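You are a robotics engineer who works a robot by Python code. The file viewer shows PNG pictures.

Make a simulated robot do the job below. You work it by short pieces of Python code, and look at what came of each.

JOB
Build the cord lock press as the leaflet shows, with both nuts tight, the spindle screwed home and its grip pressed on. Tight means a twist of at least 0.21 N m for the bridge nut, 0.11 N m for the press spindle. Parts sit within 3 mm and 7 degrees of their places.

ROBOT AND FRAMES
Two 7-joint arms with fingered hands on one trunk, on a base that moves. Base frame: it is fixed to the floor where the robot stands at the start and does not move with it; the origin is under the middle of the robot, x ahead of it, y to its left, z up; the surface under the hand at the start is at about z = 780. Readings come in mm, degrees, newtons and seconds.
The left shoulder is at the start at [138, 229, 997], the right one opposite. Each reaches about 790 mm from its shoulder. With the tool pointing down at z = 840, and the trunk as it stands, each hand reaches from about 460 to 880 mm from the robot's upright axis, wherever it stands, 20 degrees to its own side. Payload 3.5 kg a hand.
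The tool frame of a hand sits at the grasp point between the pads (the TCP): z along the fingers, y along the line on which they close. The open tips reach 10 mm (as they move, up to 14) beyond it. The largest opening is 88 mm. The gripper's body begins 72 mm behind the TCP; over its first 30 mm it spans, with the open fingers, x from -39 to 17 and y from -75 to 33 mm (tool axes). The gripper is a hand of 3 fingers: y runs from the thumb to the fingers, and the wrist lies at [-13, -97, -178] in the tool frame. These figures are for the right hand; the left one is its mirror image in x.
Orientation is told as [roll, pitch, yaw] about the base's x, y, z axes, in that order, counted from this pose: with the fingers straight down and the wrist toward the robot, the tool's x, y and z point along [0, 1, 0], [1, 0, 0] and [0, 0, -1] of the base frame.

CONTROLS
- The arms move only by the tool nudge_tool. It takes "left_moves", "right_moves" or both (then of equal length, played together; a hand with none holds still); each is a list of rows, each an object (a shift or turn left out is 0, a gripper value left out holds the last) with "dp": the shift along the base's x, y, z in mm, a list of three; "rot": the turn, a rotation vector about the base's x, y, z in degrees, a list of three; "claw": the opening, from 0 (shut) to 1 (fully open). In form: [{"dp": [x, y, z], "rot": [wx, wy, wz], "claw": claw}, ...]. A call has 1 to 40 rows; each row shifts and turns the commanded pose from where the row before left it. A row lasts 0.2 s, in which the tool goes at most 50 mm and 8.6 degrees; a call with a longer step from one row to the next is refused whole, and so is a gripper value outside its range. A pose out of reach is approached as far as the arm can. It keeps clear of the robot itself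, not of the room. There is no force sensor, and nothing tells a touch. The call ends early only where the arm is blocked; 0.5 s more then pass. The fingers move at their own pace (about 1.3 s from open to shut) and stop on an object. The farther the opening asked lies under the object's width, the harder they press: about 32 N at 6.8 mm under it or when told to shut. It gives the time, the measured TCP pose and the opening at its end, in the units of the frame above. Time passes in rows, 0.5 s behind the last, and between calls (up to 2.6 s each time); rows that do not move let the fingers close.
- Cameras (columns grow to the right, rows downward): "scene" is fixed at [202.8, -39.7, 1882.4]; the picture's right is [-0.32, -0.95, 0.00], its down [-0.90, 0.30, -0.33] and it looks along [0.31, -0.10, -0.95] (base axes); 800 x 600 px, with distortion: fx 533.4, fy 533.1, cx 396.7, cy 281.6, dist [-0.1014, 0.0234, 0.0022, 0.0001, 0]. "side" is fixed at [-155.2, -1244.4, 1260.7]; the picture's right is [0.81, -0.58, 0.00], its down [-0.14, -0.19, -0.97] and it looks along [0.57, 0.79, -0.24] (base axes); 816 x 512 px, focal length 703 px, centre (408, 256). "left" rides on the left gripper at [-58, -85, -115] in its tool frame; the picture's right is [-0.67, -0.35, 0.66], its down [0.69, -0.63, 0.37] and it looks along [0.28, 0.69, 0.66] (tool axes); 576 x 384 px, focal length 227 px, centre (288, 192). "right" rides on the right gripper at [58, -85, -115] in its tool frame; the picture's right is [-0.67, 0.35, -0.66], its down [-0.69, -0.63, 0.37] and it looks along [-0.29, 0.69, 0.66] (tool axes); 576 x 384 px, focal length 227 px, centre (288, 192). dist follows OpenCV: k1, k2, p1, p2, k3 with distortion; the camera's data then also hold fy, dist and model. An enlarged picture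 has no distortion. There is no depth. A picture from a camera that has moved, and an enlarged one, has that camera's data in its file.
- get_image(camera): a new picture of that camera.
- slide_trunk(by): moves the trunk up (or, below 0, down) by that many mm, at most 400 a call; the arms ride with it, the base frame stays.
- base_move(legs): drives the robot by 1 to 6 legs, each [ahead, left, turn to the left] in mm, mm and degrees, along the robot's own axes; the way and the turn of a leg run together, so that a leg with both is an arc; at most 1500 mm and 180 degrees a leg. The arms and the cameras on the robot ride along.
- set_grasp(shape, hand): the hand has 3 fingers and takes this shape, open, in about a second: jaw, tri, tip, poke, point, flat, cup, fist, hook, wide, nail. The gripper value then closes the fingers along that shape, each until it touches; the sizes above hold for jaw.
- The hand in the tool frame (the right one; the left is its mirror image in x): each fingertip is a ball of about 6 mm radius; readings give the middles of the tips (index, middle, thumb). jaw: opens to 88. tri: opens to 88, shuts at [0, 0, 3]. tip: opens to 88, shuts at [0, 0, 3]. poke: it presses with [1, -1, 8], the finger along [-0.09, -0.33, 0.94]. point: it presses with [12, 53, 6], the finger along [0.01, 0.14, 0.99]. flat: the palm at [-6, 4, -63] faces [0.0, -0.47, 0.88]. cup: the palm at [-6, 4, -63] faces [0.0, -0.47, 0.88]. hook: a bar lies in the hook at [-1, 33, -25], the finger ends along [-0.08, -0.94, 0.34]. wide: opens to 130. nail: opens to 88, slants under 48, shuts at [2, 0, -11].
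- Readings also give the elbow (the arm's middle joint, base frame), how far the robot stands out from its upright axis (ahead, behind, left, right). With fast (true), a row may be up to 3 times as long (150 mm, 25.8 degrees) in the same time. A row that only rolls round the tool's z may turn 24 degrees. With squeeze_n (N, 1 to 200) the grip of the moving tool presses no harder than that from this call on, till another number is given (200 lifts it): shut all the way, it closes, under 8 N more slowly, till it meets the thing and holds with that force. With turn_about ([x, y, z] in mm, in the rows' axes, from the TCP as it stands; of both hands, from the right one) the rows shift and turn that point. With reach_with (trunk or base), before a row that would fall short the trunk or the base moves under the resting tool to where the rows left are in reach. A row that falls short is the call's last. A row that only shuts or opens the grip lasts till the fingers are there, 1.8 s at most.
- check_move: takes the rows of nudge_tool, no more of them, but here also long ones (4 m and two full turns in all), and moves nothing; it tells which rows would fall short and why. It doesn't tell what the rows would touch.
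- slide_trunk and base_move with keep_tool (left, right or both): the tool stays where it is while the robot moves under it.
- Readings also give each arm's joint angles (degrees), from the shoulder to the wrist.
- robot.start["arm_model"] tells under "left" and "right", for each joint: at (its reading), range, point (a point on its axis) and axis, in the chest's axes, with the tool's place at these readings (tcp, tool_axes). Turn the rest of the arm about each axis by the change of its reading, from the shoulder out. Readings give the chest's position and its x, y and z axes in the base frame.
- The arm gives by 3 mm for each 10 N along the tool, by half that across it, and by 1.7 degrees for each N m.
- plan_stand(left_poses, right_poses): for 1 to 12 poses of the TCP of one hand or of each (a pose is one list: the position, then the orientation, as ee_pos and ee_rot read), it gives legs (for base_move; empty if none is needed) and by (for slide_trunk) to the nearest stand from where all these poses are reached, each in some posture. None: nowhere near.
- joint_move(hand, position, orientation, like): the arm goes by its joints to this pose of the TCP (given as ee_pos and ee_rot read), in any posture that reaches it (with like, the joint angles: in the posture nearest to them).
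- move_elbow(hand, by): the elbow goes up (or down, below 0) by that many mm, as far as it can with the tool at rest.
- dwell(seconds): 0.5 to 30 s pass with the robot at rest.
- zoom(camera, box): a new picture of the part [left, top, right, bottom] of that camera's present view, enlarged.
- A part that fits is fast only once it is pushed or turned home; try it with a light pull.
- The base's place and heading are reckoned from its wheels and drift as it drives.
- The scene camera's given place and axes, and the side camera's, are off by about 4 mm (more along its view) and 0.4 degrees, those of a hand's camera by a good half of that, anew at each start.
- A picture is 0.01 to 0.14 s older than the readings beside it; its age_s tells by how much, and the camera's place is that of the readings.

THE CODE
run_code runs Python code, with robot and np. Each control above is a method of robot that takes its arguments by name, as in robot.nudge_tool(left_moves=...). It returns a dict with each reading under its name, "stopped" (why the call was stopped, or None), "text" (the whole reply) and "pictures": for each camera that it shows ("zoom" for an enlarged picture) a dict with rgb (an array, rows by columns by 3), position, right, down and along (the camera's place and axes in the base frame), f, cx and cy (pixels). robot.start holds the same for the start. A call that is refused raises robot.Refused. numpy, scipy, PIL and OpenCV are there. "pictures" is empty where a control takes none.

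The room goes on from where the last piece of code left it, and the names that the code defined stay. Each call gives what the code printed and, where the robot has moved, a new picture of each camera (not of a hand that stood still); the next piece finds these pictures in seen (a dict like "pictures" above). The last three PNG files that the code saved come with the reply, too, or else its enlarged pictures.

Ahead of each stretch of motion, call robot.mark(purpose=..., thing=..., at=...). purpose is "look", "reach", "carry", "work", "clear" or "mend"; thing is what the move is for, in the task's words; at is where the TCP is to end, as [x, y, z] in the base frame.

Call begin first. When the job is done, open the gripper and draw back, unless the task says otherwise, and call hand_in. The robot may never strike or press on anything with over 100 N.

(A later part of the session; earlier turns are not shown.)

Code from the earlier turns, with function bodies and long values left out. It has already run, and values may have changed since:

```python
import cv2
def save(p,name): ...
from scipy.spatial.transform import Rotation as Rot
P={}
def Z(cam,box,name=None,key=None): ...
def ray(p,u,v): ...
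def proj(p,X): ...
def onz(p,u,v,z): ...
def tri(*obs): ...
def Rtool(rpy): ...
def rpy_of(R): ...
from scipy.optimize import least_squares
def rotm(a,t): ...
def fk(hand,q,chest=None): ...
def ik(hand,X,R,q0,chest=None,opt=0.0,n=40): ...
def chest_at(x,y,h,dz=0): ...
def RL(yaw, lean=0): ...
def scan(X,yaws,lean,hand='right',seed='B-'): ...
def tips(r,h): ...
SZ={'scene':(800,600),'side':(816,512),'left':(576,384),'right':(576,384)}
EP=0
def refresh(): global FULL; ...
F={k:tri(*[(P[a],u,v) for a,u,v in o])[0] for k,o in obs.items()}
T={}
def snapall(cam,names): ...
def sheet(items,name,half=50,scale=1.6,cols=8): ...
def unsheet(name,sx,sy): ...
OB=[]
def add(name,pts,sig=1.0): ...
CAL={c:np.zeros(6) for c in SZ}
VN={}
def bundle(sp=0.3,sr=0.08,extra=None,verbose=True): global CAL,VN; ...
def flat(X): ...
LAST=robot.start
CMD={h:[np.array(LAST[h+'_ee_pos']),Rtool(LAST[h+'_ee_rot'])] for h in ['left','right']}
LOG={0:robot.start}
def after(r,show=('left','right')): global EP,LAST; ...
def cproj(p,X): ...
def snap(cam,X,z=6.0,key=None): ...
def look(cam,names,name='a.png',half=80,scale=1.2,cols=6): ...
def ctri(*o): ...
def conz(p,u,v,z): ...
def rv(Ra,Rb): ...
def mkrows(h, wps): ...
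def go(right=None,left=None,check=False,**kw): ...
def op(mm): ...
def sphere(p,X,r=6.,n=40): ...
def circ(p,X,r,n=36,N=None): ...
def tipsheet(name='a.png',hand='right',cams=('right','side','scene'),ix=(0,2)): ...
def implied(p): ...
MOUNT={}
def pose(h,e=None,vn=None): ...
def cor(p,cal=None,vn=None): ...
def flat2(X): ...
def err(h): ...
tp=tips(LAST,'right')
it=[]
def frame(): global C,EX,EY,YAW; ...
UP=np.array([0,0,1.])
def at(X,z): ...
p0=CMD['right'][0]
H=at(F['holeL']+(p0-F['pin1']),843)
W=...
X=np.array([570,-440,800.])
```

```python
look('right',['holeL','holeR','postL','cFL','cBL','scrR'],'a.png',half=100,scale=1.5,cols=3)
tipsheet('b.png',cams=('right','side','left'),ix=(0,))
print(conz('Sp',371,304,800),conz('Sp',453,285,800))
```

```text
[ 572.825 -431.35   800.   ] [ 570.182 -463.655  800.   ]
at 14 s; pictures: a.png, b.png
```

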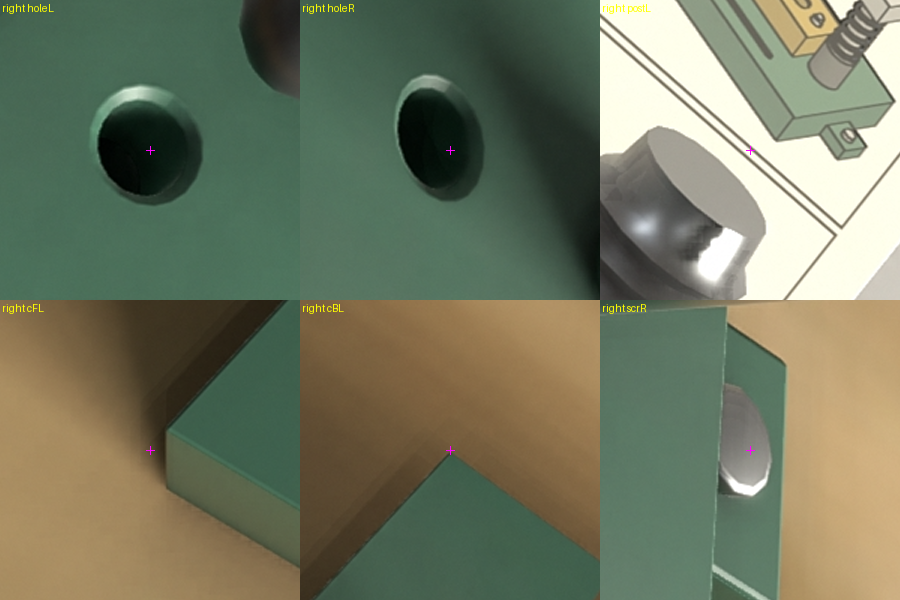

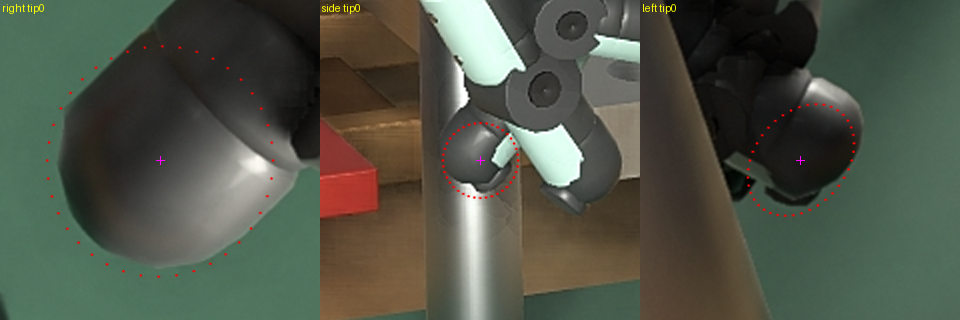

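```python
add('a.png',[(146,145),(439,137),(167,430),(451,453)],sig=1.5);add('a.png',[(706,180)],sig=4)
def addtip(name,pts,h,i):
    n=f'tip_{h}_{EP}_{i}'
    for sx,sy in pts:
        p,u,v,_=unsheet(name,sx,sy);OB.append(dict(p=p,u=u,v=v,n=n,sig=2.5 if p['cam']==h else 1.3))
    F[n]=tips(LAST,h)[i]
addtip('b.png',[(165,157),(478,150),(806,140)],'right',0)
def bundle(sp=0.7,sr=0.09,verbose=1):
    global CAL,VN
    ns=sorted({o['n'] for o in OB});vs=sorted({(o['p']['cam'],o['p']['ep']) for o in OB if o['p']['cam'] in MOUNT});cs=list(SZ)
    x0=np.r_[np.concatenate([CAL[c] for c in cs]),np.concatenate([VN.get(v,np.zeros(6)) for v in vs]),np.concatenate([F[n] for n in ns])]
    groups={}
    for o in OB: groups.setdefault((o['p']['cam'],o['p']['ep'] if o['p']['cam'] in MOUNT else 0),[]).append(o)
    G=[(os_[0]['p'],np.array([ns.index(o['n']) for o in os_]),np.array([[(o['u']-o['p']['cx'])/o['p']['f'],(o['v']-o['p']['cy'])/o['p']['f']] for o in os_]),np.array([o['p']['f']/o['sig'] for o in os_]),os_) for os_ in groups.values()]
    def un(x): return {c:x[6*i:6*i+6] for i,c in enumerate(cs)},{v:x[24+6*i:30+6*i] for i,v in enumerate(vs)},x[24+6*len(vs):].reshape(-1,3)
    def res(x):
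        cal,vn,X=un(x);r=[]
        for p,ix,xy,w,_ in G:
            q=cor(p,cal,vn);d=X[ix]-q['position'];z=d@q['along']
            r.append(((np.c_[d@q['right']/z,d@q['down']/z]-xy)*w[:,None]).ravel())
        for c in cs: r.append(cal[c]/(np.array([3,3,6,.3,.3,.3]) if c not in MOUNT else np.array([1.7,1.7,3,.2,.2,.2])))
        for v in vs: r.append(vn[v]/np.array([sp]*3+[sr]*3))
        D=dict(zip(ns,X));r.append(flat(D))
        for n in ns:
            if n.startswith('tip_'):
                _,h,e,i=n.split('_');Xp,R=pose(h,int(e),vn);r.append((D[n]-Xp-R@np.array(LOG[int(e)][h+'_fingertips'][int(i)]))/0.35)
        return np.concatenate(r)
    s=least_squares(res,x0,loss='soft_l1',f_scale=2.0,x_scale='jac')
    CAL,vn,X=un(s.x);VN.update(vn)
    for n,x in zip(ns,X):F[n]=x
    frame()
    if verbose:
        for c in cs:print(c,CAL[c].round(2))
        for v in vs[-10:]:print(v,VN[v].round(2))
        k=0
        for p,ix,xy,w,os_ in G:
            r=s.fun[k:k+2*len(ix)].reshape(-1,2);k+=2*len(ix)
            bad=[(o['n'],a.round(1).tolist()) for o,a in zip(os_,r) if np.abs(a).max()>2.5]
            if bad: print(p['cam'],p['ep'],bad)
        for n in ns:
            if verbose>1 or n[:4] in('post','hole','pin2'):print(n,F[n].round(2))
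bundle()
print('pose-cmd',err('right'),implied(T[('right',EP,'holeL')]))
print(conz('Sp',371,304,800),conz('Sp',453,285,800))
for yaw in [-11,10,25]:
    for sd in ['A-','B-']:
        scan([472,-197,818],[yaw],-17,seed=sd);scan([544,-425,815],[yaw],-17,seed=sd)
```

```text
scene [-0.61 -0.38  1.64  0.21  0.07 -0.04]
side [-2.96  0.75  1.12 -0.12  0.19 -0.1 ]
left [ 0.25  1.25 -1.9  -0.11  0.06 -0.07]
right [ 1.19 -1.51 -2.62  0.11  0.04 -0.12]
('left', 0) [-0.33 -0.42 -0.11 -0.03  0.04 -0.07]
('left', 2) [ 0.35  0.15  0.21 -0.03 -0.03  0.08]
('left', 4) [ 0.08  0.12 -0.13  0.02 -0.    0.01]
('right', 0) [-0.2   0.1  -0.07  0.   -0.1   0.02]
('right', 1) [ 0.54 -0.68 -1.69 -0.05  0.1  -0.  ]
('right', 2) [ 0.34  0.41  0.22  0.01 -0.01 -0.01]
('right', 4) [-0.75  0.15  1.49  0.04  0.01  0.04]
scene 0 [('cFL', [-0.0, -3.0])]
holeL [ 488.53 -114.41  800.77]
holeR [ 472.16 -196.74  800.78]
pin2 [ 544.05 -424.79  818.15]
postL [494.04 -86.9  944.67]
postR [ 466.67 -224.24  944.68]
pose-cmd [1.013 0.454 0.287] [ 490.923 -115.044  843.371]
[ 572.822 -431.114  800.   ] [ 570.139 -463.425  800.   ]
   [472, -197, 818] yaw -11 lean -17 [ -45  147   73  131  102 -105  131] e2 m0 [ 328. -399. 1105.]
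   [544, -425, 815] yaw -11 lean -17 [-21 121  32 114  83 -67  79] e0 m26 [ 220. -493. 1094.]
   [472, -197, 818] yaw -11 lean -17 [ 124   70  -96  140  105 -117  141] e0 m4 [ 367. -411. 1083.]
   [544, -425, 815] yaw -11 lean -17 [ 86 104 -69 121  81 -80  79] e0 m23 [ 219. -518. 1047.]
   [472, -197, 818] yaw 10 lean -17 [-41 140  67 137  86 -85 107] e0 m7 [ 301. -427. 1110.]
   [544, -425, 815] yaw 10 lean -17 [ -7 112  21 115  83 -54  48] e0 m29 [ 189. -516. 1065.]
   [472, -197, 818] yaw 10 lean -17 [ 104   78  -75  144   92 -110  113] e6 m0 [ 340. -458. 1031.]
   [544, -425, 815] yaw 10 lean -17 [ 76 110 -62 120  81 -56  48] e0 m24 [ 189. -521. 1060.]
   [472, -197, 818] yaw 25 lean -17 [-37 134  61 139  77 -70  87] e0 m5 [ 278. -448. 1110.]
   [544, -425, 815] yaw 25 lean -17 [  0 104  18 113  93 -52  19] e0 m31 [ 173. -530. 1029.]
   [472, -197, 818] yaw 25 lean -17 [ 88  83 -58 144  85 -99  88] e15 m0 [ 312. -484. 1002.]
   [544, -425, 815] yaw 25 lean -17 [ 70 113 -59 117  92 -42  19] e0 m27 [ 178. -520. 1068.]
at 14 s; pictures: none, as the robot has not moved
```

```python
robot.mark(purpose='reach',thing='dowel pin',at=[544,-425,815])
Rp=RL(25,-17);p0=CMD['right'][0]
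W=dict(right=[(at(p0-8*EY,875),None,op(30),20),(at(p0-25*EY,945),None,None,40),(np.array([495,-190,975.]),RL(0,3),None,42),(np.array([525,-310,960.]),RL(15,-10),op(60),45),(np.array([540,-405,900.]),Rp,1,40),(at(F['pin2'],880),Rp,None,15)])
if go(**W,check=True):
    go(**W)
    r=robot.set_grasp(shape='tri',hand='right');after(r,['right'])
    go(right=[(at(F['pin2'],845),None,op(22),12),(at(F['pin2'],829),None,None,6),(None,None,None,5)])
    look('right',['pin2','pu1','pu2'],'a.png',half=100,scale=1.5,cols=3)
    save(snap('side',F['pin2']),'b.png');save(snap('right',F['pin2'],3),'c.png')
```

```text
14 rows: every row is in reach
EP 5 t 17.9 stopped None
right [ 544.5 -424.2  879.6] [-17.    0.1  25. ] err [ 0.45  0.59 -0.4 ] [-0.04  0.09  0.  ] w 82.4 
   tips [[0.3, 48.9, 2.1], [-8.2, -2.8, -39.4], [-0.3, -51.6, 0.8]] q [-35.5, 106.0, 62.0, 109.4, 104.6, -60.7, 16.9]
EP 6 t 18.8 stopped None
right [ 544.5 -424.1  879.6] [-17.    0.1  25. ] err [ 0.45  0.69 -0.4 ] [-0.04  0.09  0.  ] w 81.3 
   tips [[7.7, 45.8, 3.1], [-7.8, 45.5, 4.0], [-0.1, -49.7, 0.7]] q [-35.5, 106.0, 62.0, 109.3, 104.7, -60.7, 16.9]
EP 7 t 21.1 stopped None
right [ 543.3 -423.   828.7] [-17.    0.1  25. ] err [-0.75  1.79 -0.3 ] [-0.04  0.09  0.  ] w 21.7 
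   tips [[7.2, 14.0, 3.5], [-7.3, 15.2, 1.8], [1.7, -10.7, 1.0]] q [-38.6, 107.0, 55.3, 111.2, 95.3, -49.7, 18.5]
at 21 s; pictures: scene, right, side, a.png, b.png, c.png
```

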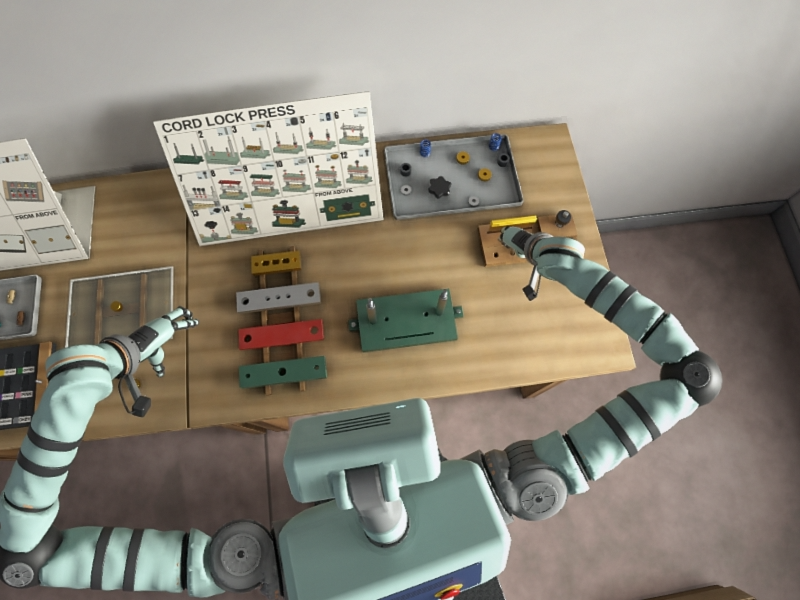

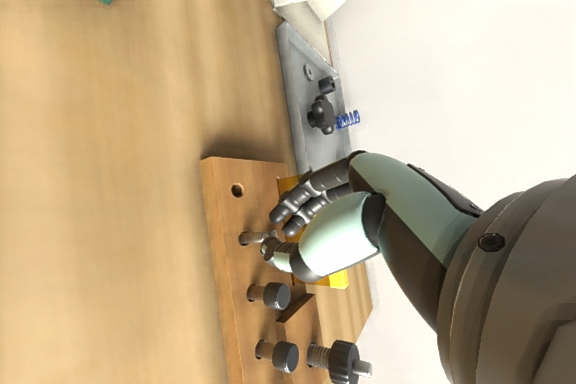

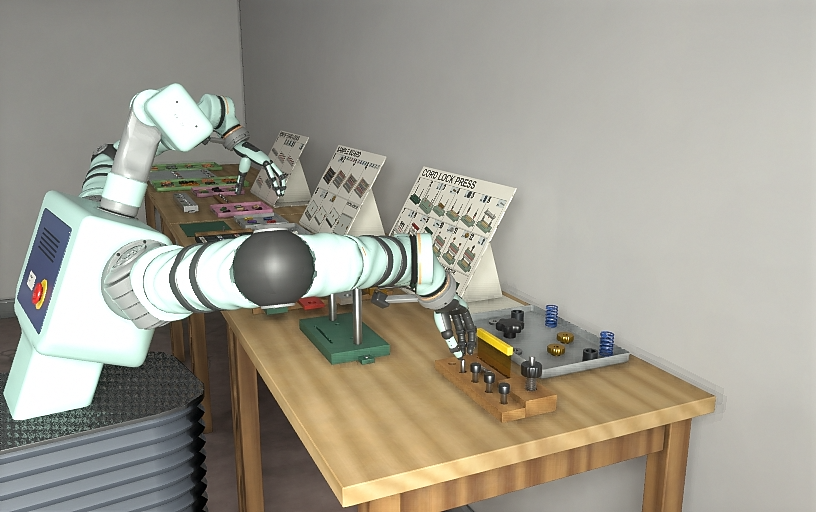

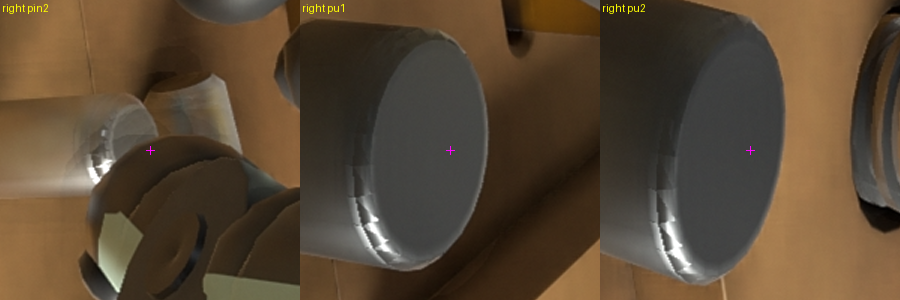

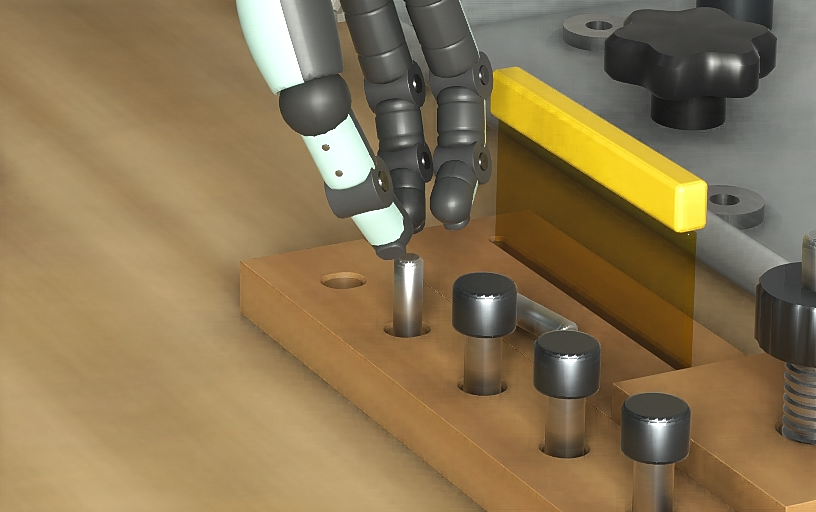

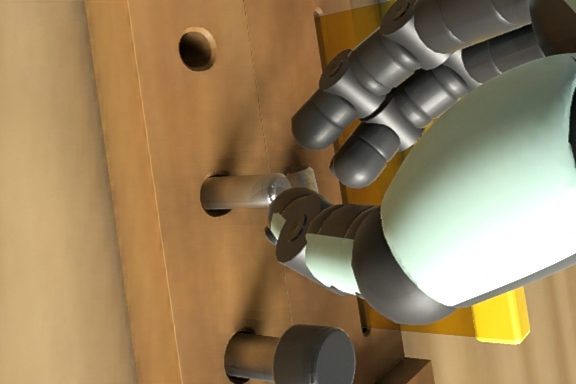

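```python
add('a.png',[(428,148),(729,156)],sig=3)
look('right',['slvA','wasA','spin','pu3'],'a.png',half=100,scale=1.5,cols=4)
tipsheet('b.png',cams=('right','side','scene'),ix=(0,1,2))
print(implied(T[('right',EP,'pin2')]),CMD['right'][0])
```

```text
[ 543.994 -422.362  829.15 ] [ 544.052 -424.786  829.   ]
at 21 s; pictures: a.png, b.png
```

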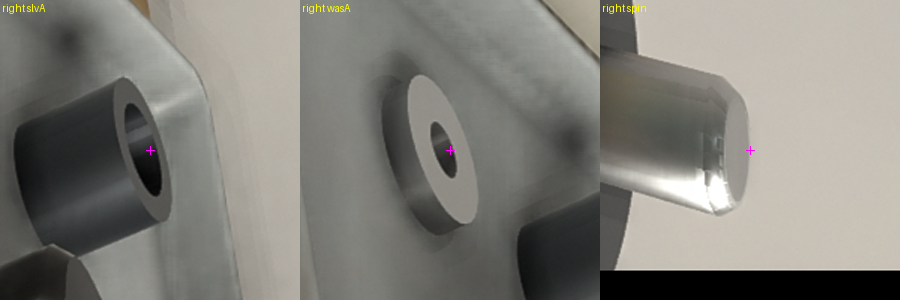

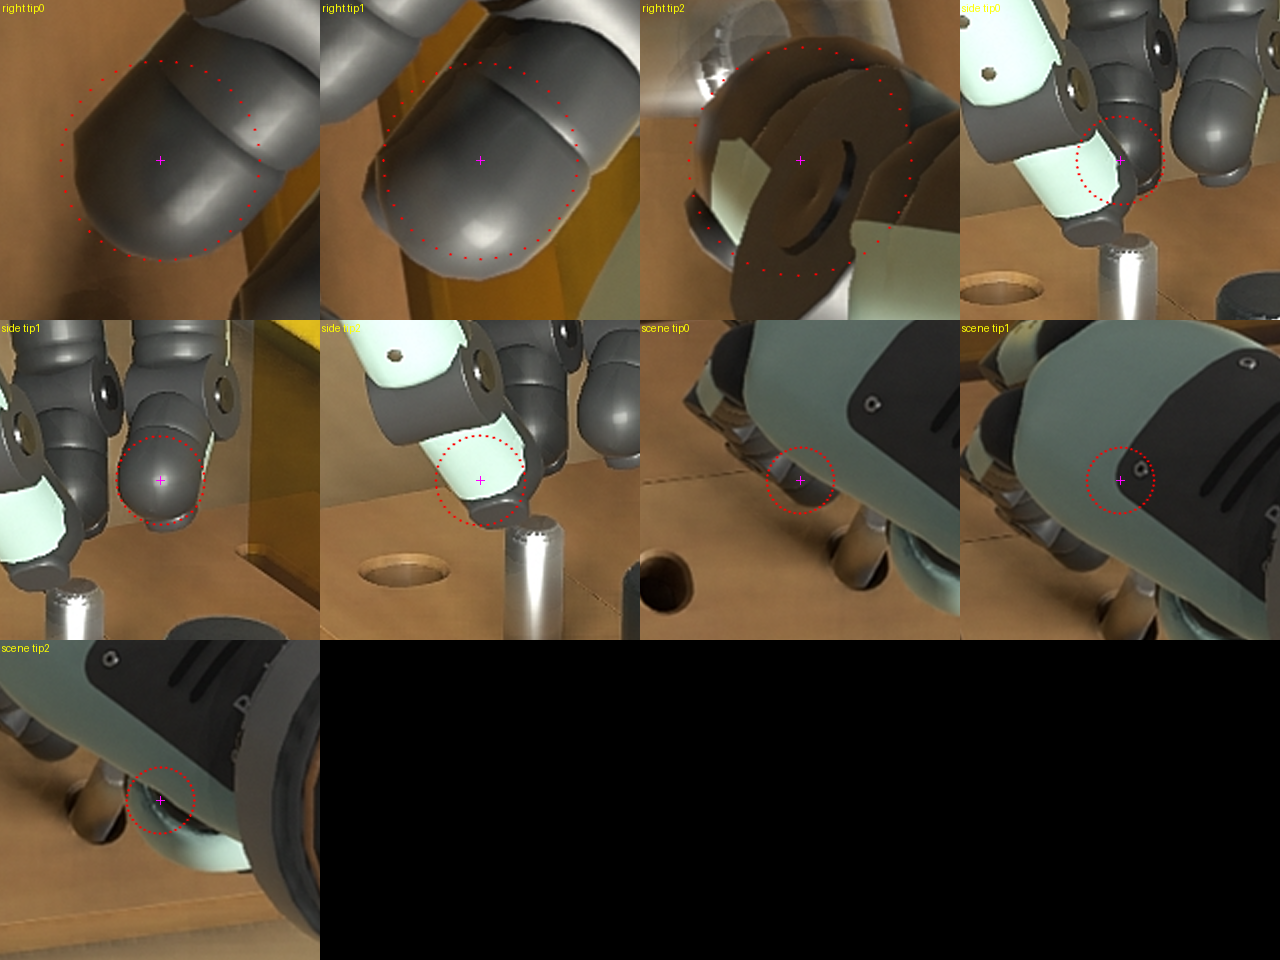

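```python
add('a.png',[(144,150),(444,150),(737,148)],sig=2.5)
addtip('b.png',[(168,163),(1124,158)],'right',0)
bundle()
Xp,R=pose('right')
def stri(name,pts):
    o=[unsheet(name,*a)[:3] for a in pts];return ctri(*o)
for nm,pts in [('thumb',[(805,152),(497,478)]),('nail',[(712,228),(498,513)]),('mid',[(474,181),(160,477)])]:
    X,r_=stri('b.png',pts);print(nm,X,r_,R.T@(X-Xp))
print('pin in tool',R.T@(F['pin2']-Xp),Xp)
print(LOG[6]['text']);print(LOG[7]['text'])
```

```text
scene [-0.66 -0.31  1.76  0.21  0.07 -0.03]
side [-3.15  0.95  0.97 -0.12  0.19 -0.08]
left [ 0.32  1.37 -1.81 -0.11  0.07 -0.07]
right [ 1.19 -1.53 -2.6   0.1   0.04 -0.13]
('left', 0) [-0.31 -0.4  -0.13 -0.03  0.04 -0.07]
('left', 2) [ 0.34  0.16  0.21 -0.03 -0.03  0.08]
('left', 4) [ 0.06  0.11 -0.13  0.02 -0.    0.01]
('right', 0) [-0.32  0.18 -0.22  0.01 -0.1   0.01]
('right', 1) [ 0.4  -0.6  -1.93 -0.05  0.1  -0.01]
('right', 2) [ 0.19  0.49 -0.03  0.02 -0.01 -0.02]
('right', 4) [-0.85  0.24  1.3   0.04  0.01  0.04]
('right', 7) [ 0.5  -0.34  0.61 -0.02 -0.    0.02]
scene 0 [('cFL', [0.0, -3.0])]
holeL [ 488.44 -114.32  800.55]
holeR [ 472.06 -196.66  800.57]
pin2 [ 543.92 -424.74  817.88]
postL [493.96 -86.81 944.48]
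postR [ 466.56 -224.16  944.49]
thumb [ 535.246 -426.968  826.919] [0.05, 0.05] [ 1.016 -9.278  2.207]
nail [ 532.364 -429.856  822.714] [1.0, 1.0] [  0.913 -13.103   6.643]
mid [ 559.136 -424.467  829.902] [0.06, 0.06] [-7.365 13.422  1.609]
pin in tool [ 2.083 -0.455 11.317] [ 543.795 -423.336  829.309]
t: 18.8
left_ee_pos: [499.6, 251.1, 1011.3]
left_ee_rot: [0.0, 0.1, -45.1]
left_grip_width: 88.0
left_shape: jaw
left_fingertips: [[-5.1, 48.5, 1.7], [9.7, 50.5, 3.0], [-0.4, -49.5, 0.9]]
left_joint angles: [103.9, 98.8, -46.8, 113.2, 142.3, -89.3, 29.3]
left_elbow: [244.0, 507.1, 1069.0]
right_ee_pos: [544.5, -424.1, 879.6]
right_ee_rot: [-17.0, 0.1, 25.0]
right_grip_width: 81.3
right_shape: tri
right_fingertips: [[7.7, 45.8, 3.1], [-7.8, 45.5, 4.0], [-0.1, -49.7, 0.7]]
right_joint angles: [-35.5, 106.0, 62.0, 109.3, 104.7, -60.7, 16.9]
right_elbow: [161.9, -525.9, 1055.0]
trunk travel left (down, up): [-75.0, 379.0]
robot x, y, heading: [1.7, 0.5, -0.0]
stands out: [603.0, 244.0, 572.0, 596.0]
chest position: [84.9, 0.6, 978.1]
chest axes: [[0.9284, 0.0001, -0.3716], [0.0, 1.0, 0.0003], [0.3716, -0.0003, 0.9284]]
t: 21.1
left_ee_pos: [499.6, 251.2, 1011.3]
left_ee_rot: [0.0, 0.1, -45.1]
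left_grip_width: 88.0
left_shape: jaw
left_fingertips: [[-5.1, 48.5, 1.7], [9.7, 50.5, 3.0], [-0.4, -49.5, 0.9]]
left_joint angles: [103.9, 98.8, -46.8, 113.2, 142.3, -89.3, 29.3]
left_elbow: [244.0, 507.1, 1069.0]
right_ee_pos: [543.3, -423.0, 828.7]
right_ee_rot: [-17.0, 0.1, 25.0]
right_grip_width: 21.7
right_shape: tri
right_fingertips: [[7.2, 14.0, 3.5], [-7.3, 15.2, 1.8], [1.7, -10.7, 1.0]]
right_joint angles: [-38.6, 107.0, 55.3, 111.2, 95.3, -49.7, 18.5]
right_elbow: [169.2, -522.9, 1054.7]
right joints allow a turn about the tool's z of: [100.0, -90.0]
trunk travel left (down, up): [-75.0, 379.0]
robot x, y, heading: [1.7, 0.5, -0.0]
stands out: [591.0, 244.0, 572.0, 596.0]
chest position: [84.9, 0.6, 978.1]
chest axes: [[0.9284, 0.0001, -0.3716], [0.0, 1.0, 0.0003], [0.3716, -0.0003, 0.9284]]
at 21 s; pictures: none, as the robot has not moved
```

```python
e=err('right');print(e)
G=F['pin2']+[0,0,-5.5]-Rp@np.array([0,3.0,2.3])-0.8*e
go(right=[(at(G,827),None,None,4),(G+[0,0,3],None,None,5),(G,None,None,3),(None,None,0,5),(None,None,None,5)],squeeze_n=6)
def views(X,name='a.png',cams=('side','scene','right'),half=100,scale=2.0,ov=None):
    it=[]
    for c in cams:
        p=snap(c,X)
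        if p is not None: it.append((p,cproj(p,X),c+' x',ov(p) if ov else []));P['v_'+c]=p
    sheet(it,name,half=half,scale=scale,cols=3)
views(F['pin2']-8*UP,ov=lambda p:[circ(p,F['pin2'],4,16),circ(p,at(F['pin2'],796),4,16)])
```

```text
[-0.257  1.45   0.309]
EP 8 t 23.7 stopped None
right [ 539.6 -425.8  813.8] [-17.    0.1  25. ] err [-1.53  0.75 -0.53] [-0.04  0.09  0.  ] w 0.0 
   tips [[7.7, 0.8, 3.0], [-7.4, 6.4, 4.3], [-0.5, -6.6, 2.1]] q [-39.4, 106.8, 53.5, 112.0, 92.4, -47.0, 19.0]
at 24 s; pictures: scene, right, side, a.png
```

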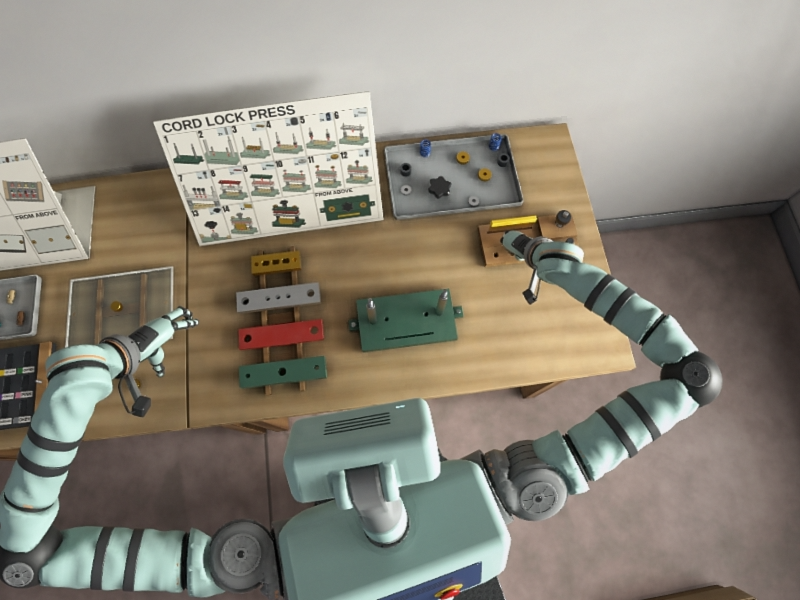

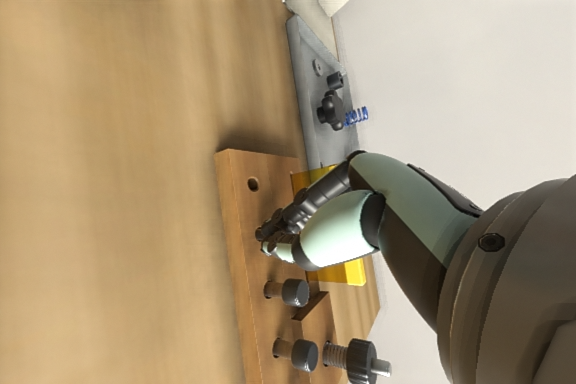

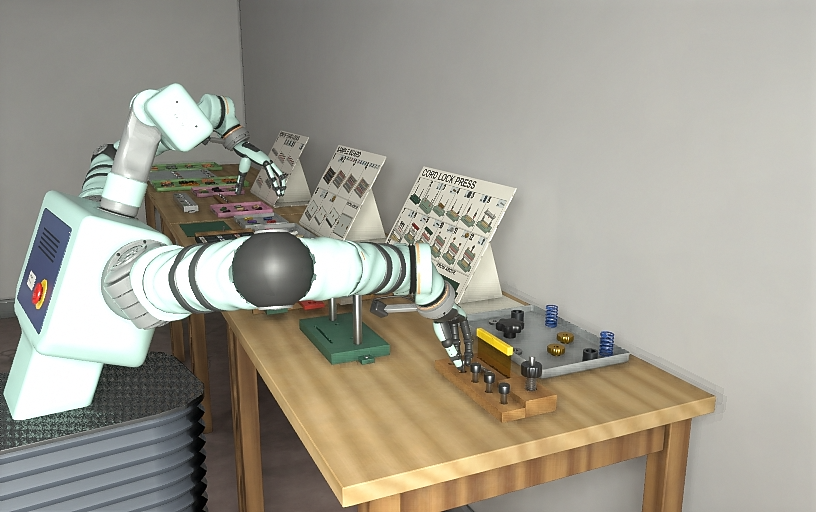

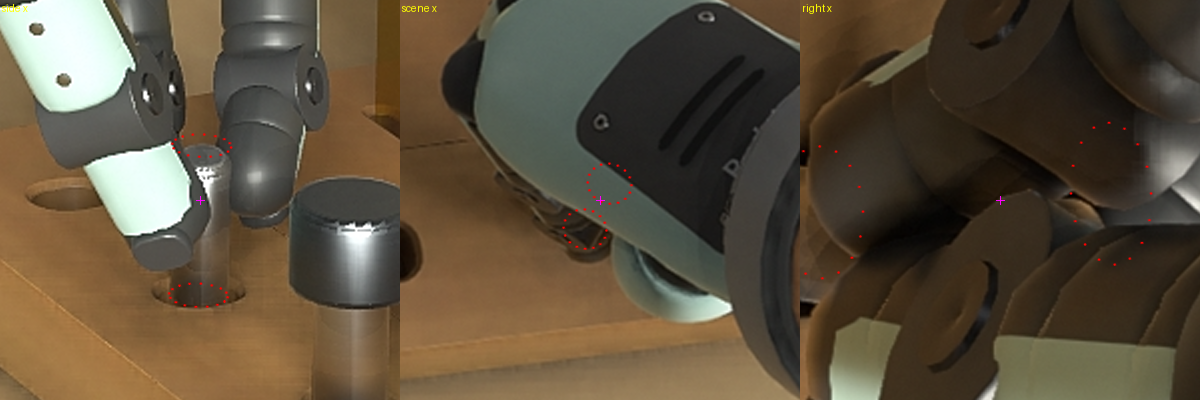

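```python
tp=tips(LAST,'right')
views(F['pin2']-8*UP,cams=('side','right'),half=100,scale=3.2,ov=lambda p:[sphere(p,t) for t in tp])
save(snap('right',F['pin2']-8*UP,4),'b.png');print(LAST['text'])
```

```text
t: 23.7
left_ee_pos: [499.6, 251.2, 1011.3]
left_ee_rot: [0.0, 0.1, -45.1]
left_grip_width: 88.0
left_shape: jaw
left_fingertips: [[-5.1, 48.5, 1.7], [9.7, 50.5, 3.0], [-0.4, -49.5, 0.9]]
left_joint angles: [103.9, 98.8, -46.8, 113.2, 142.3, -89.3, 29.3]
left_elbow: [244.0, 507.1, 1069.0]
right_ee_pos: [539.6, -425.8, 813.8]
right_ee_rot: [-17.0, 0.1, 25.0]
right_grip_width: 0.0
right_shape: tri
right_fingertips: [[7.7, 0.8, 3.0], [-7.4, 6.4, 4.3], [-0.5, -6.6, 2.1]]
right_joint angles: [-39.4, 106.8, 53.5, 112.0, 92.4, -47.0, 19.0]
right_elbow: [169.1, -523.8, 1051.8]
right joints allow a turn about the tool's z of: [100.0, -100.0]
trunk travel left (down, up): [-75.0, 379.0]
robot x, y, heading: [1.7, 0.5, -0.0]
stands out: [580.0, 244.0, 572.0, 597.0]
chest position: [84.9, 0.7, 978.1]
chest axes: [[0.9284, 0.0001, -0.3717], [0.0, 1.0, 0.0002], [0.3717, -0.0002, 0.9284]]
at 24 s; pictures: a.png, b.png
```

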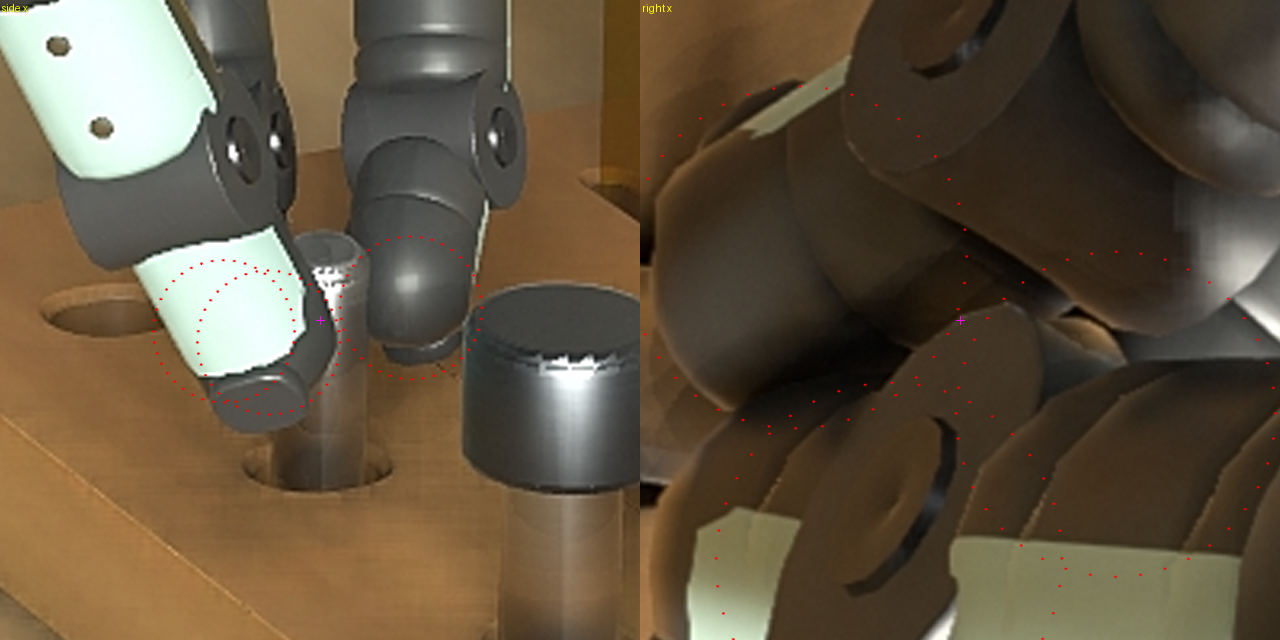

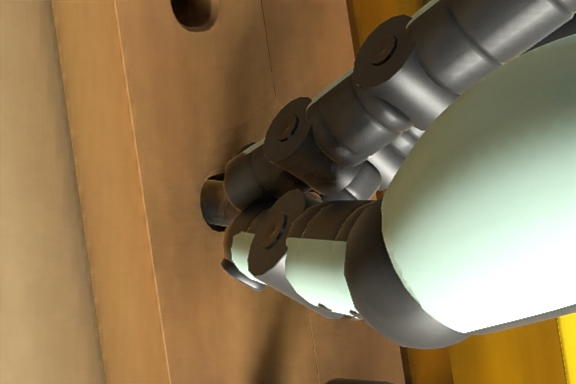

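```python
robot.mark(purpose='carry',thing='dowel pin',at=[470,-198,815])
p0=CMD['right'][0]
go(right=[(p0+12*UP,None,None,6),(p0+36*UP,None,None,12),(None,None,None,5)])
views(F['pin2']+20*UP,cams=('side','right','scene'),half=100,scale=2.1)
```

```text
EP 9 t 24.9 stopped None
right [ 540.  -426.   851.6] [-17.   0.  25.] err [-1.13  0.55  1.27] [0. 0. 0.] w 0.0 
   tips [[5.6, 0.7, 2.9], [-7.4, 6.4, 4.3], [-0.5, -6.6, 2.1]] q [-35.8, 105.4, 57.3, 111.2, 99.7, -55.2, 17.4]
at 25 s; pictures: scene, right, side, a.png
```

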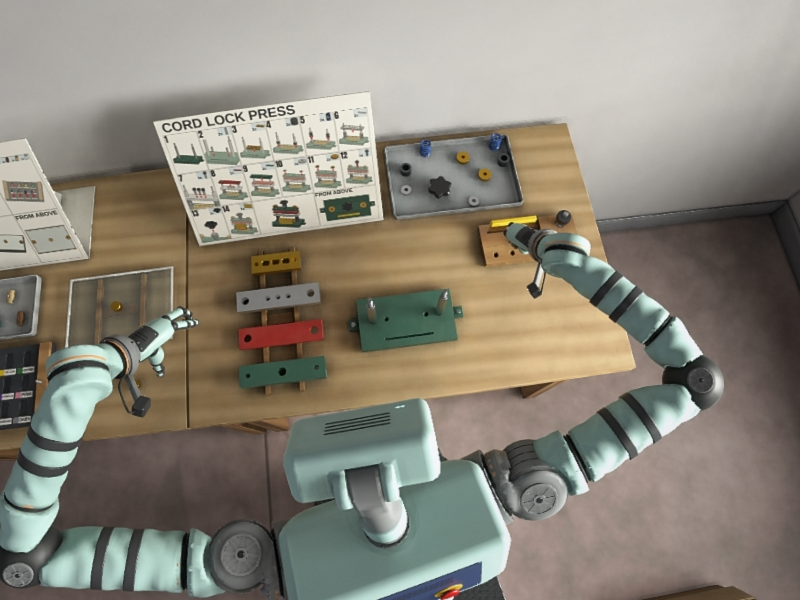

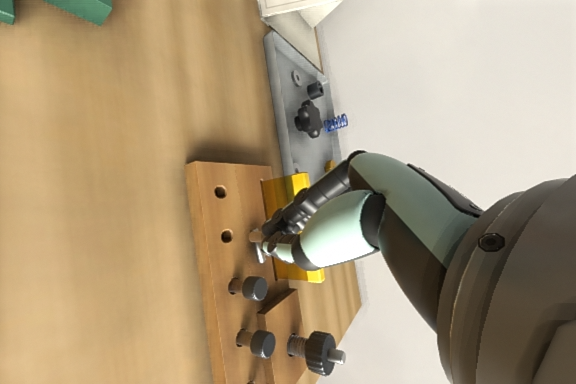

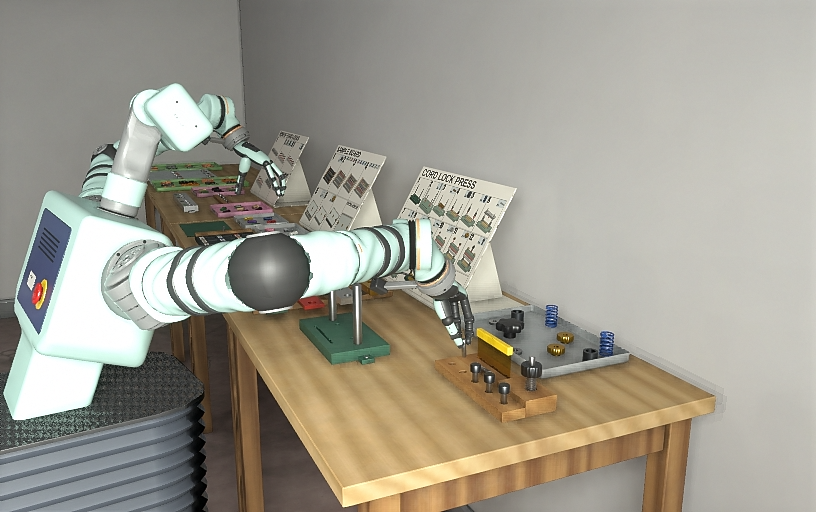

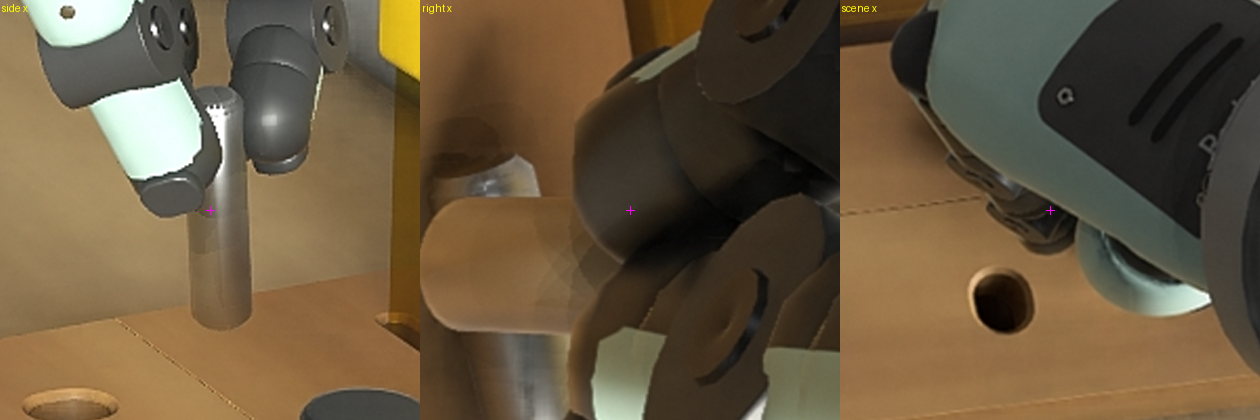

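```python
def fitaxis(name,pts,X0,r0,d0=UP,fixr=True,dprior=None):
    rays=[ray(cor(p),u,v) for p,u,v,_ in [unsheet(name,*a) for a in pts]]
    d0=np.array(d0,float);d0/=np.linalg.norm(d0);a=np.cross([0.3,1,0.1],d0);a/=np.linalg.norm(a);b=np.cross(d0,a)
    def un(x):
        d=d0+x[2]*a+x[3]*b;return X0+x[0]*a+x[1]*b,d/np.linalg.norm(d),x[4]
    def f(x):
        X,d,r=un(x);o=[]
        for O,D in rays:
            n=np.cross(D,d);n/=np.linalg.norm(n);o.append(abs((X-O)@n)-r)
        return np.r_[o,(r-r0)*(1 if fixr else .01),x[2:4]*(dprior or 0.01),x[:2]*0.001]
    s=least_squares(f,[0,0,0,0,r0]);X,d,r=un(s.x);print('axis',X,d,'tilt',np.degrees(np.arccos(min(1,d[2]))).round(1),'r',round(r,2),'res',s.fun[:len(rays)].round(2));return X,d
def along(name,pt,X,d):
    p,u,v,_=unsheet(name,*pt);O,D=ray(cor(p),u,v);t=np.linalg.lstsq(np.c_[d,-D],O-X,rcond=None)[0];return X+t[0]*d
X,d=fitaxis('a.png',[(189,240),(191,310),(243,120),(248,220),(252,310),(470,197),(570,197),(460,329),(565,334)],at(F['pin2'],835),4,fixr=False)
top=along('a.png',(215,97),X,d);bot=along('a.png',(222,322),X,d);print(top,bot,np.linalg.norm(top-bot))
Xp,R=pose('right');print(R.T@(top-Xp),R.T@(bot-Xp),R.T@d)
```

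```text
axis [ 542.944 -427.639  835.   ] [-0.098 -0.017  0.995] tilt 5.7 r 3.9 res [-0.12  0.06 -0.05  0.   -0.01  0.02  0.04  0.02  0.04]
[ 540.969 -427.988  854.987] [ 544.103 -427.434  823.26 ] 31.886571041563514
[-3.105  0.038 -2.592] [ 5.385  3.113 27.989] [-0.266 -0.096 -0.959]
at 25 s; pictures: none, as the robot has not moved
```

```python
def Rz(a): return Rot.from_euler('z',a,degrees=True).as_matrix()
def upright(dt,yaw):
    # tool orientation for which the tool-frame direction dt points up, the closing axis at this yaw
    R=RL(yaw);d=R@dt;ax=np.cross(d,UP);R=cv2.Rodrigues(ax/np.linalg.norm(ax)*np.arccos(d@UP))[0]@R if np.linalg.norm(ax)>1e-6 else R
    y=R[:,1];return Rz(yaw-np.degrees(np.arctan2(y[1],y[0])))@R
bt=R.T@(bot-Xp);dt=R.T@d
Rq=upright(dt,5);print(rpy_of(Rq))
H=at(F['holeR'],806)-Rq@bt;p0=CMD['right'][0]
W=dict(right=[(p0+[-3,10,50],None,None,25),(np.array([525,-330,962.]),RL(15,-17),None,40),(np.array([500,-225,985.]),Rq,None,42),(at(H+25*EY+5*EX,975),None,None,35),(at(H+20*EY,935),None,None,30),(at(H+5*EY,860),None,None,30),(H+6*UP,None,None,15),(H,None,None,4),(None,None,None,4)])
if go(**W,check=True):
    go(**W)
    views(F['holeR']+10*UP,cams=('side','right','left'),half=100,scale=2.1,ov=lambda p:[circ(p,F['holeR'],5.3,20)])
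```

```text
[-15.515   5.533   5.   ]
21 rows: every row is in reach
EP 10 t 29.8 stopped None
right [ 471.4 -195.5  835.8] [-15.4   5.6   5.3] err [-0.1  -1.1   1.22] [0.11 0.08 0.29] w 0.0 
   tips [[6.8, 0.8, 3.0], [-7.4, 7.3, 2.6], [-0.3, -6.1, 2.3]] q [-33.1, 141.7, 64.2, 132.6, 99.6, -84.6, 103.6]
at 30 s; pictures: scene, right, side, a.png
```

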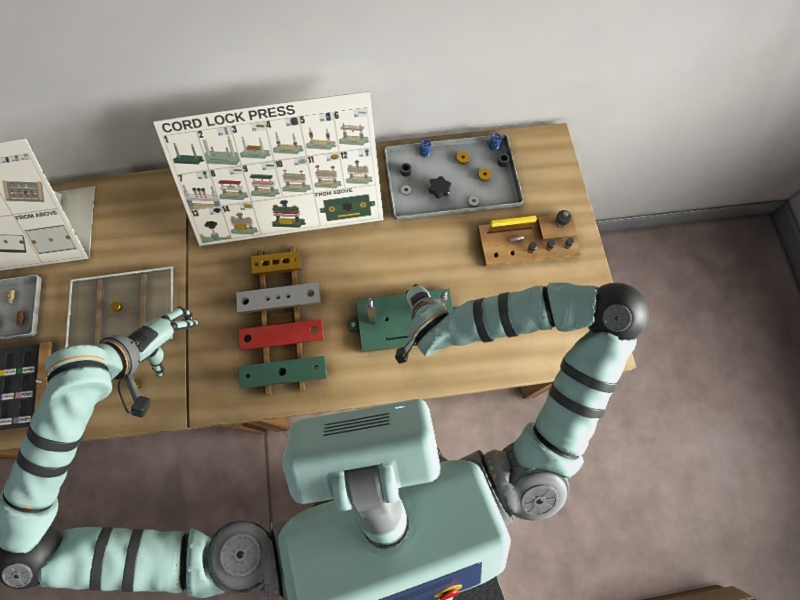

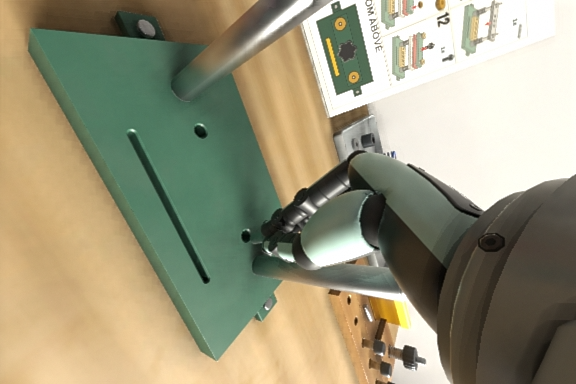

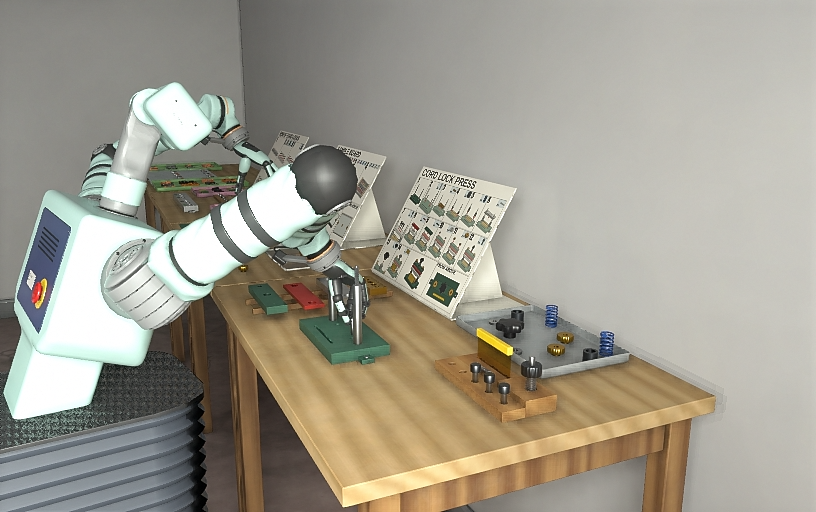

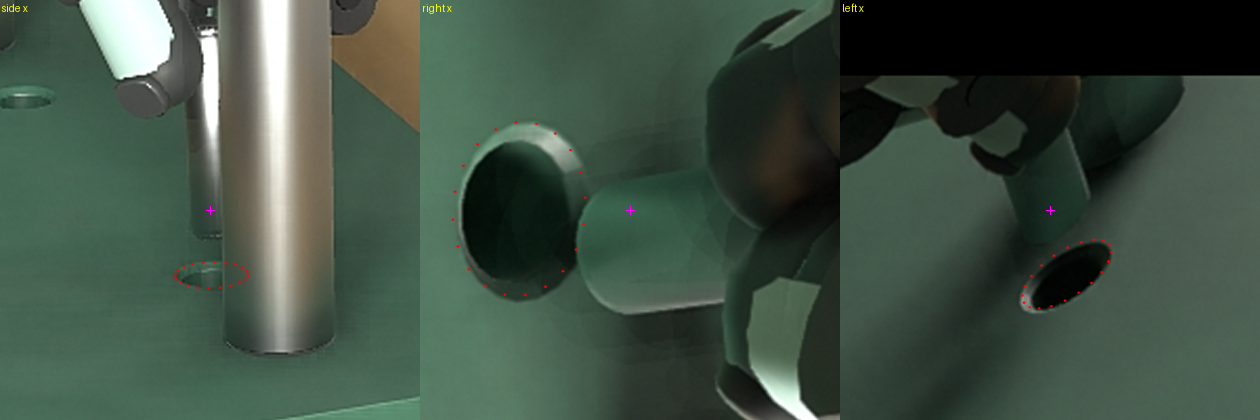

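```python
def localize(name,marks,sp=0.7,sr=0.09):
    # marks: (sx,sy,X) seen by a hand camera on sheet `name`; fits that hand's pose offset at this stop
    o=[unsheet(name,a,b)[:3]+(F[X] if isinstance(X,str) else X,) for a,b,X in marks];key=(o[0][0]['cam'],o[0][0]['ep'])
    def f(x):
        return np.r_[np.concatenate([(proj(cor(p,None,{key:x}),X)-[u,v])/1.2 for p,u,v,X in o]),x[:3]/sp,x[3:]/sr]
    s=least_squares(f,np.zeros(6));VN[key]=s.x;print('loc',key,s.x.round(2),s.fun[:-6].round(1))
localize('a.png',[(525,212,'holeR')]);localize('a.png',[(1066,277,'holeR')])
X,d=fitaxis('a.png',[(186,120),(190,225),(610,180),(700,168),(630,315),(720,302),(1003,180),(1019,230),(1069,132),(1089,195)],at(F['holeR'],808),3.95)
bot=along('a.png',(216,231),X,d);print(bot,bot-F['holeR'])
Xp,R=pose('right');print(R.T@(bot-Xp),R.T@d,bt,dt)
```

```text
loc ('right', 10) [ 0.    0.32 -0.19  0.    0.    0.  ] [-0.1 -0.1]
loc ('left', 10) [-0.02 -0.1   0.14 -0.02  0.   -0.  ] [-0.  -0.1]
axis [ 471.936 -199.196  808.   ] [0.035 0.108 0.994] tilt 6.5 r 4.02 res [-0.    0.1   0.02 -0.1   0.11 -0.09 -0.02  0.11 -0.01 -0.04]
[ 471.94  -199.185  808.104] [-0.116 -2.525  7.538]
[ 3.376  2.852 27.45 ] [-0.163 -0.052 -0.985] [ 5.385  3.113 27.989] [-0.266 -0.096 -0.959]
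at 30 s; pictures: none, as the robot has not moved
```

```python
robot.mark(purpose='work',thing='dowel pin',at=[471,-195,815])
p0=CMD['right'][0];off=at(F['holeR']-bot,0)
a1=p0+off-3*UP;a2=a1-7.5*UP;sh=-at(d,0)*25;a3=a2+sh-3*UP;a4=a3-6*UP
go(right=[(a1,None,None,3),(a2,None,None,2.5),(a3,None,None,1.5),(a4,None,None,2),(None,None,None,2)])
views(F['holeR']+10*UP,cams=('side','right','left'),half=100,scale=2.1,ov=lambda p:[circ(p,F['holeR'],5.3,20)])
```

```text
EP 11 t 32.7 stopped None
right [ 471.8 -193.8  816.7] [-15.4   5.6   5.3] err [1.06 0.78 1.62] [0.11 0.08 0.29] w 0.0 
   tips [[7.1, 0.1, 3.1], [-8.0, 6.6, 2.2], [-0.3, -6.1, 2.3]] q [-35.3, 143.2, 62.4, 133.1, 95.1, -82.7, 106.1]
at 33 s; pictures: scene, right, side, a.png
```

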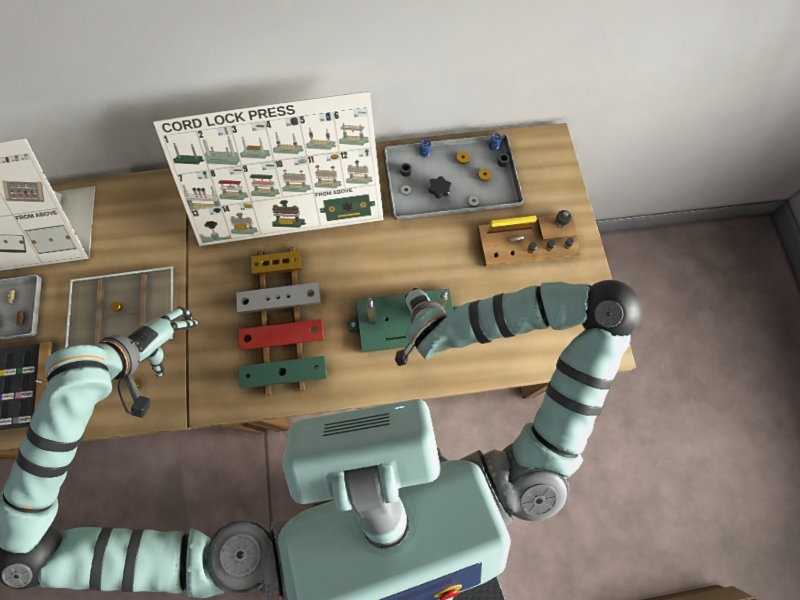

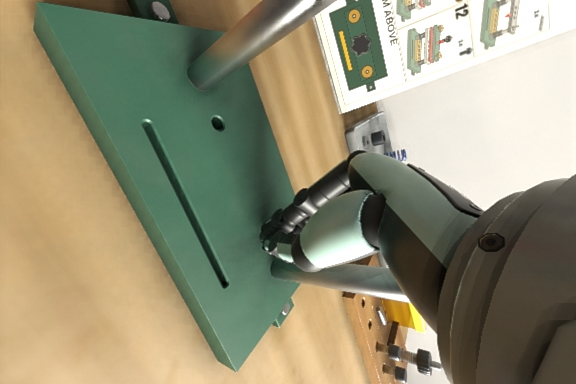

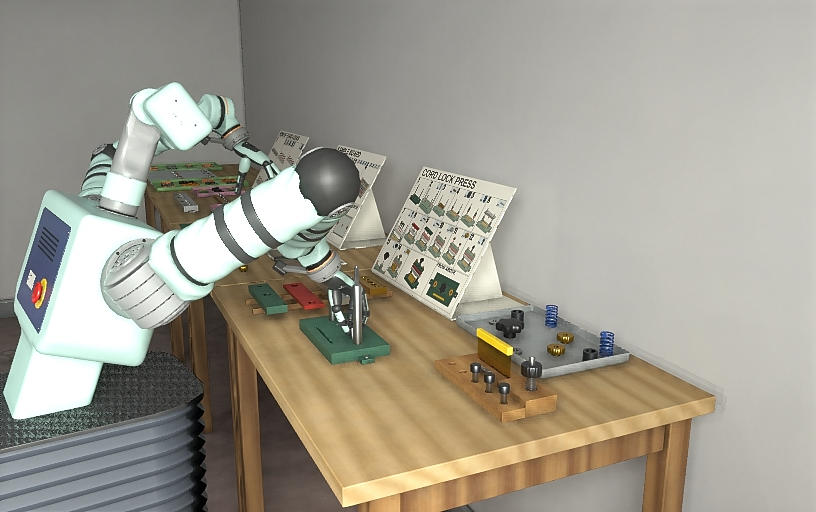

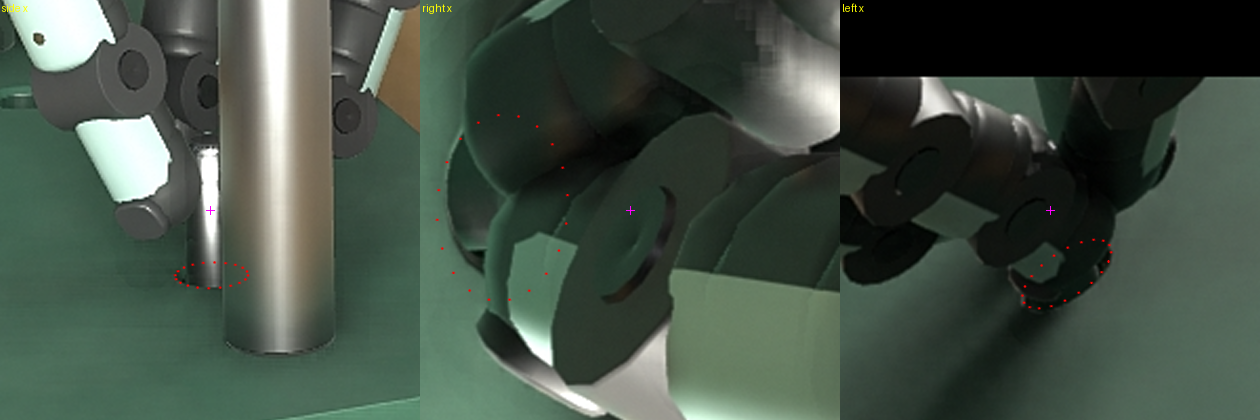

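```python
p0=CMD['right'][0]
go(right=[(p0+[0,-0.7,-4],None,None,2),(None,None,None,2)])
views(F['holeR']+10*UP,cams=('side',),half=70,scale=4,ov=lambda p:[circ(p,F['holeR']+z*UP,3.2,20) for z in (16,20)])
```

```text
EP 12 t 33.8 stopped None
right [ 471.3 -193.7  814.3] [-15.4   5.6   5.3] err [0.56 1.58 3.22] [0.11 0.08 0.29] w 0.0 
   tips [[6.6, -1.0, 2.4], [-7.8, 6.1, 2.5], [-0.7, -6.3, 1.7]] q [-35.6, 143.5, 62.1, 133.1, 94.4, -82.3, 106.4]
at 34 s; pictures: scene, side, a.png
```

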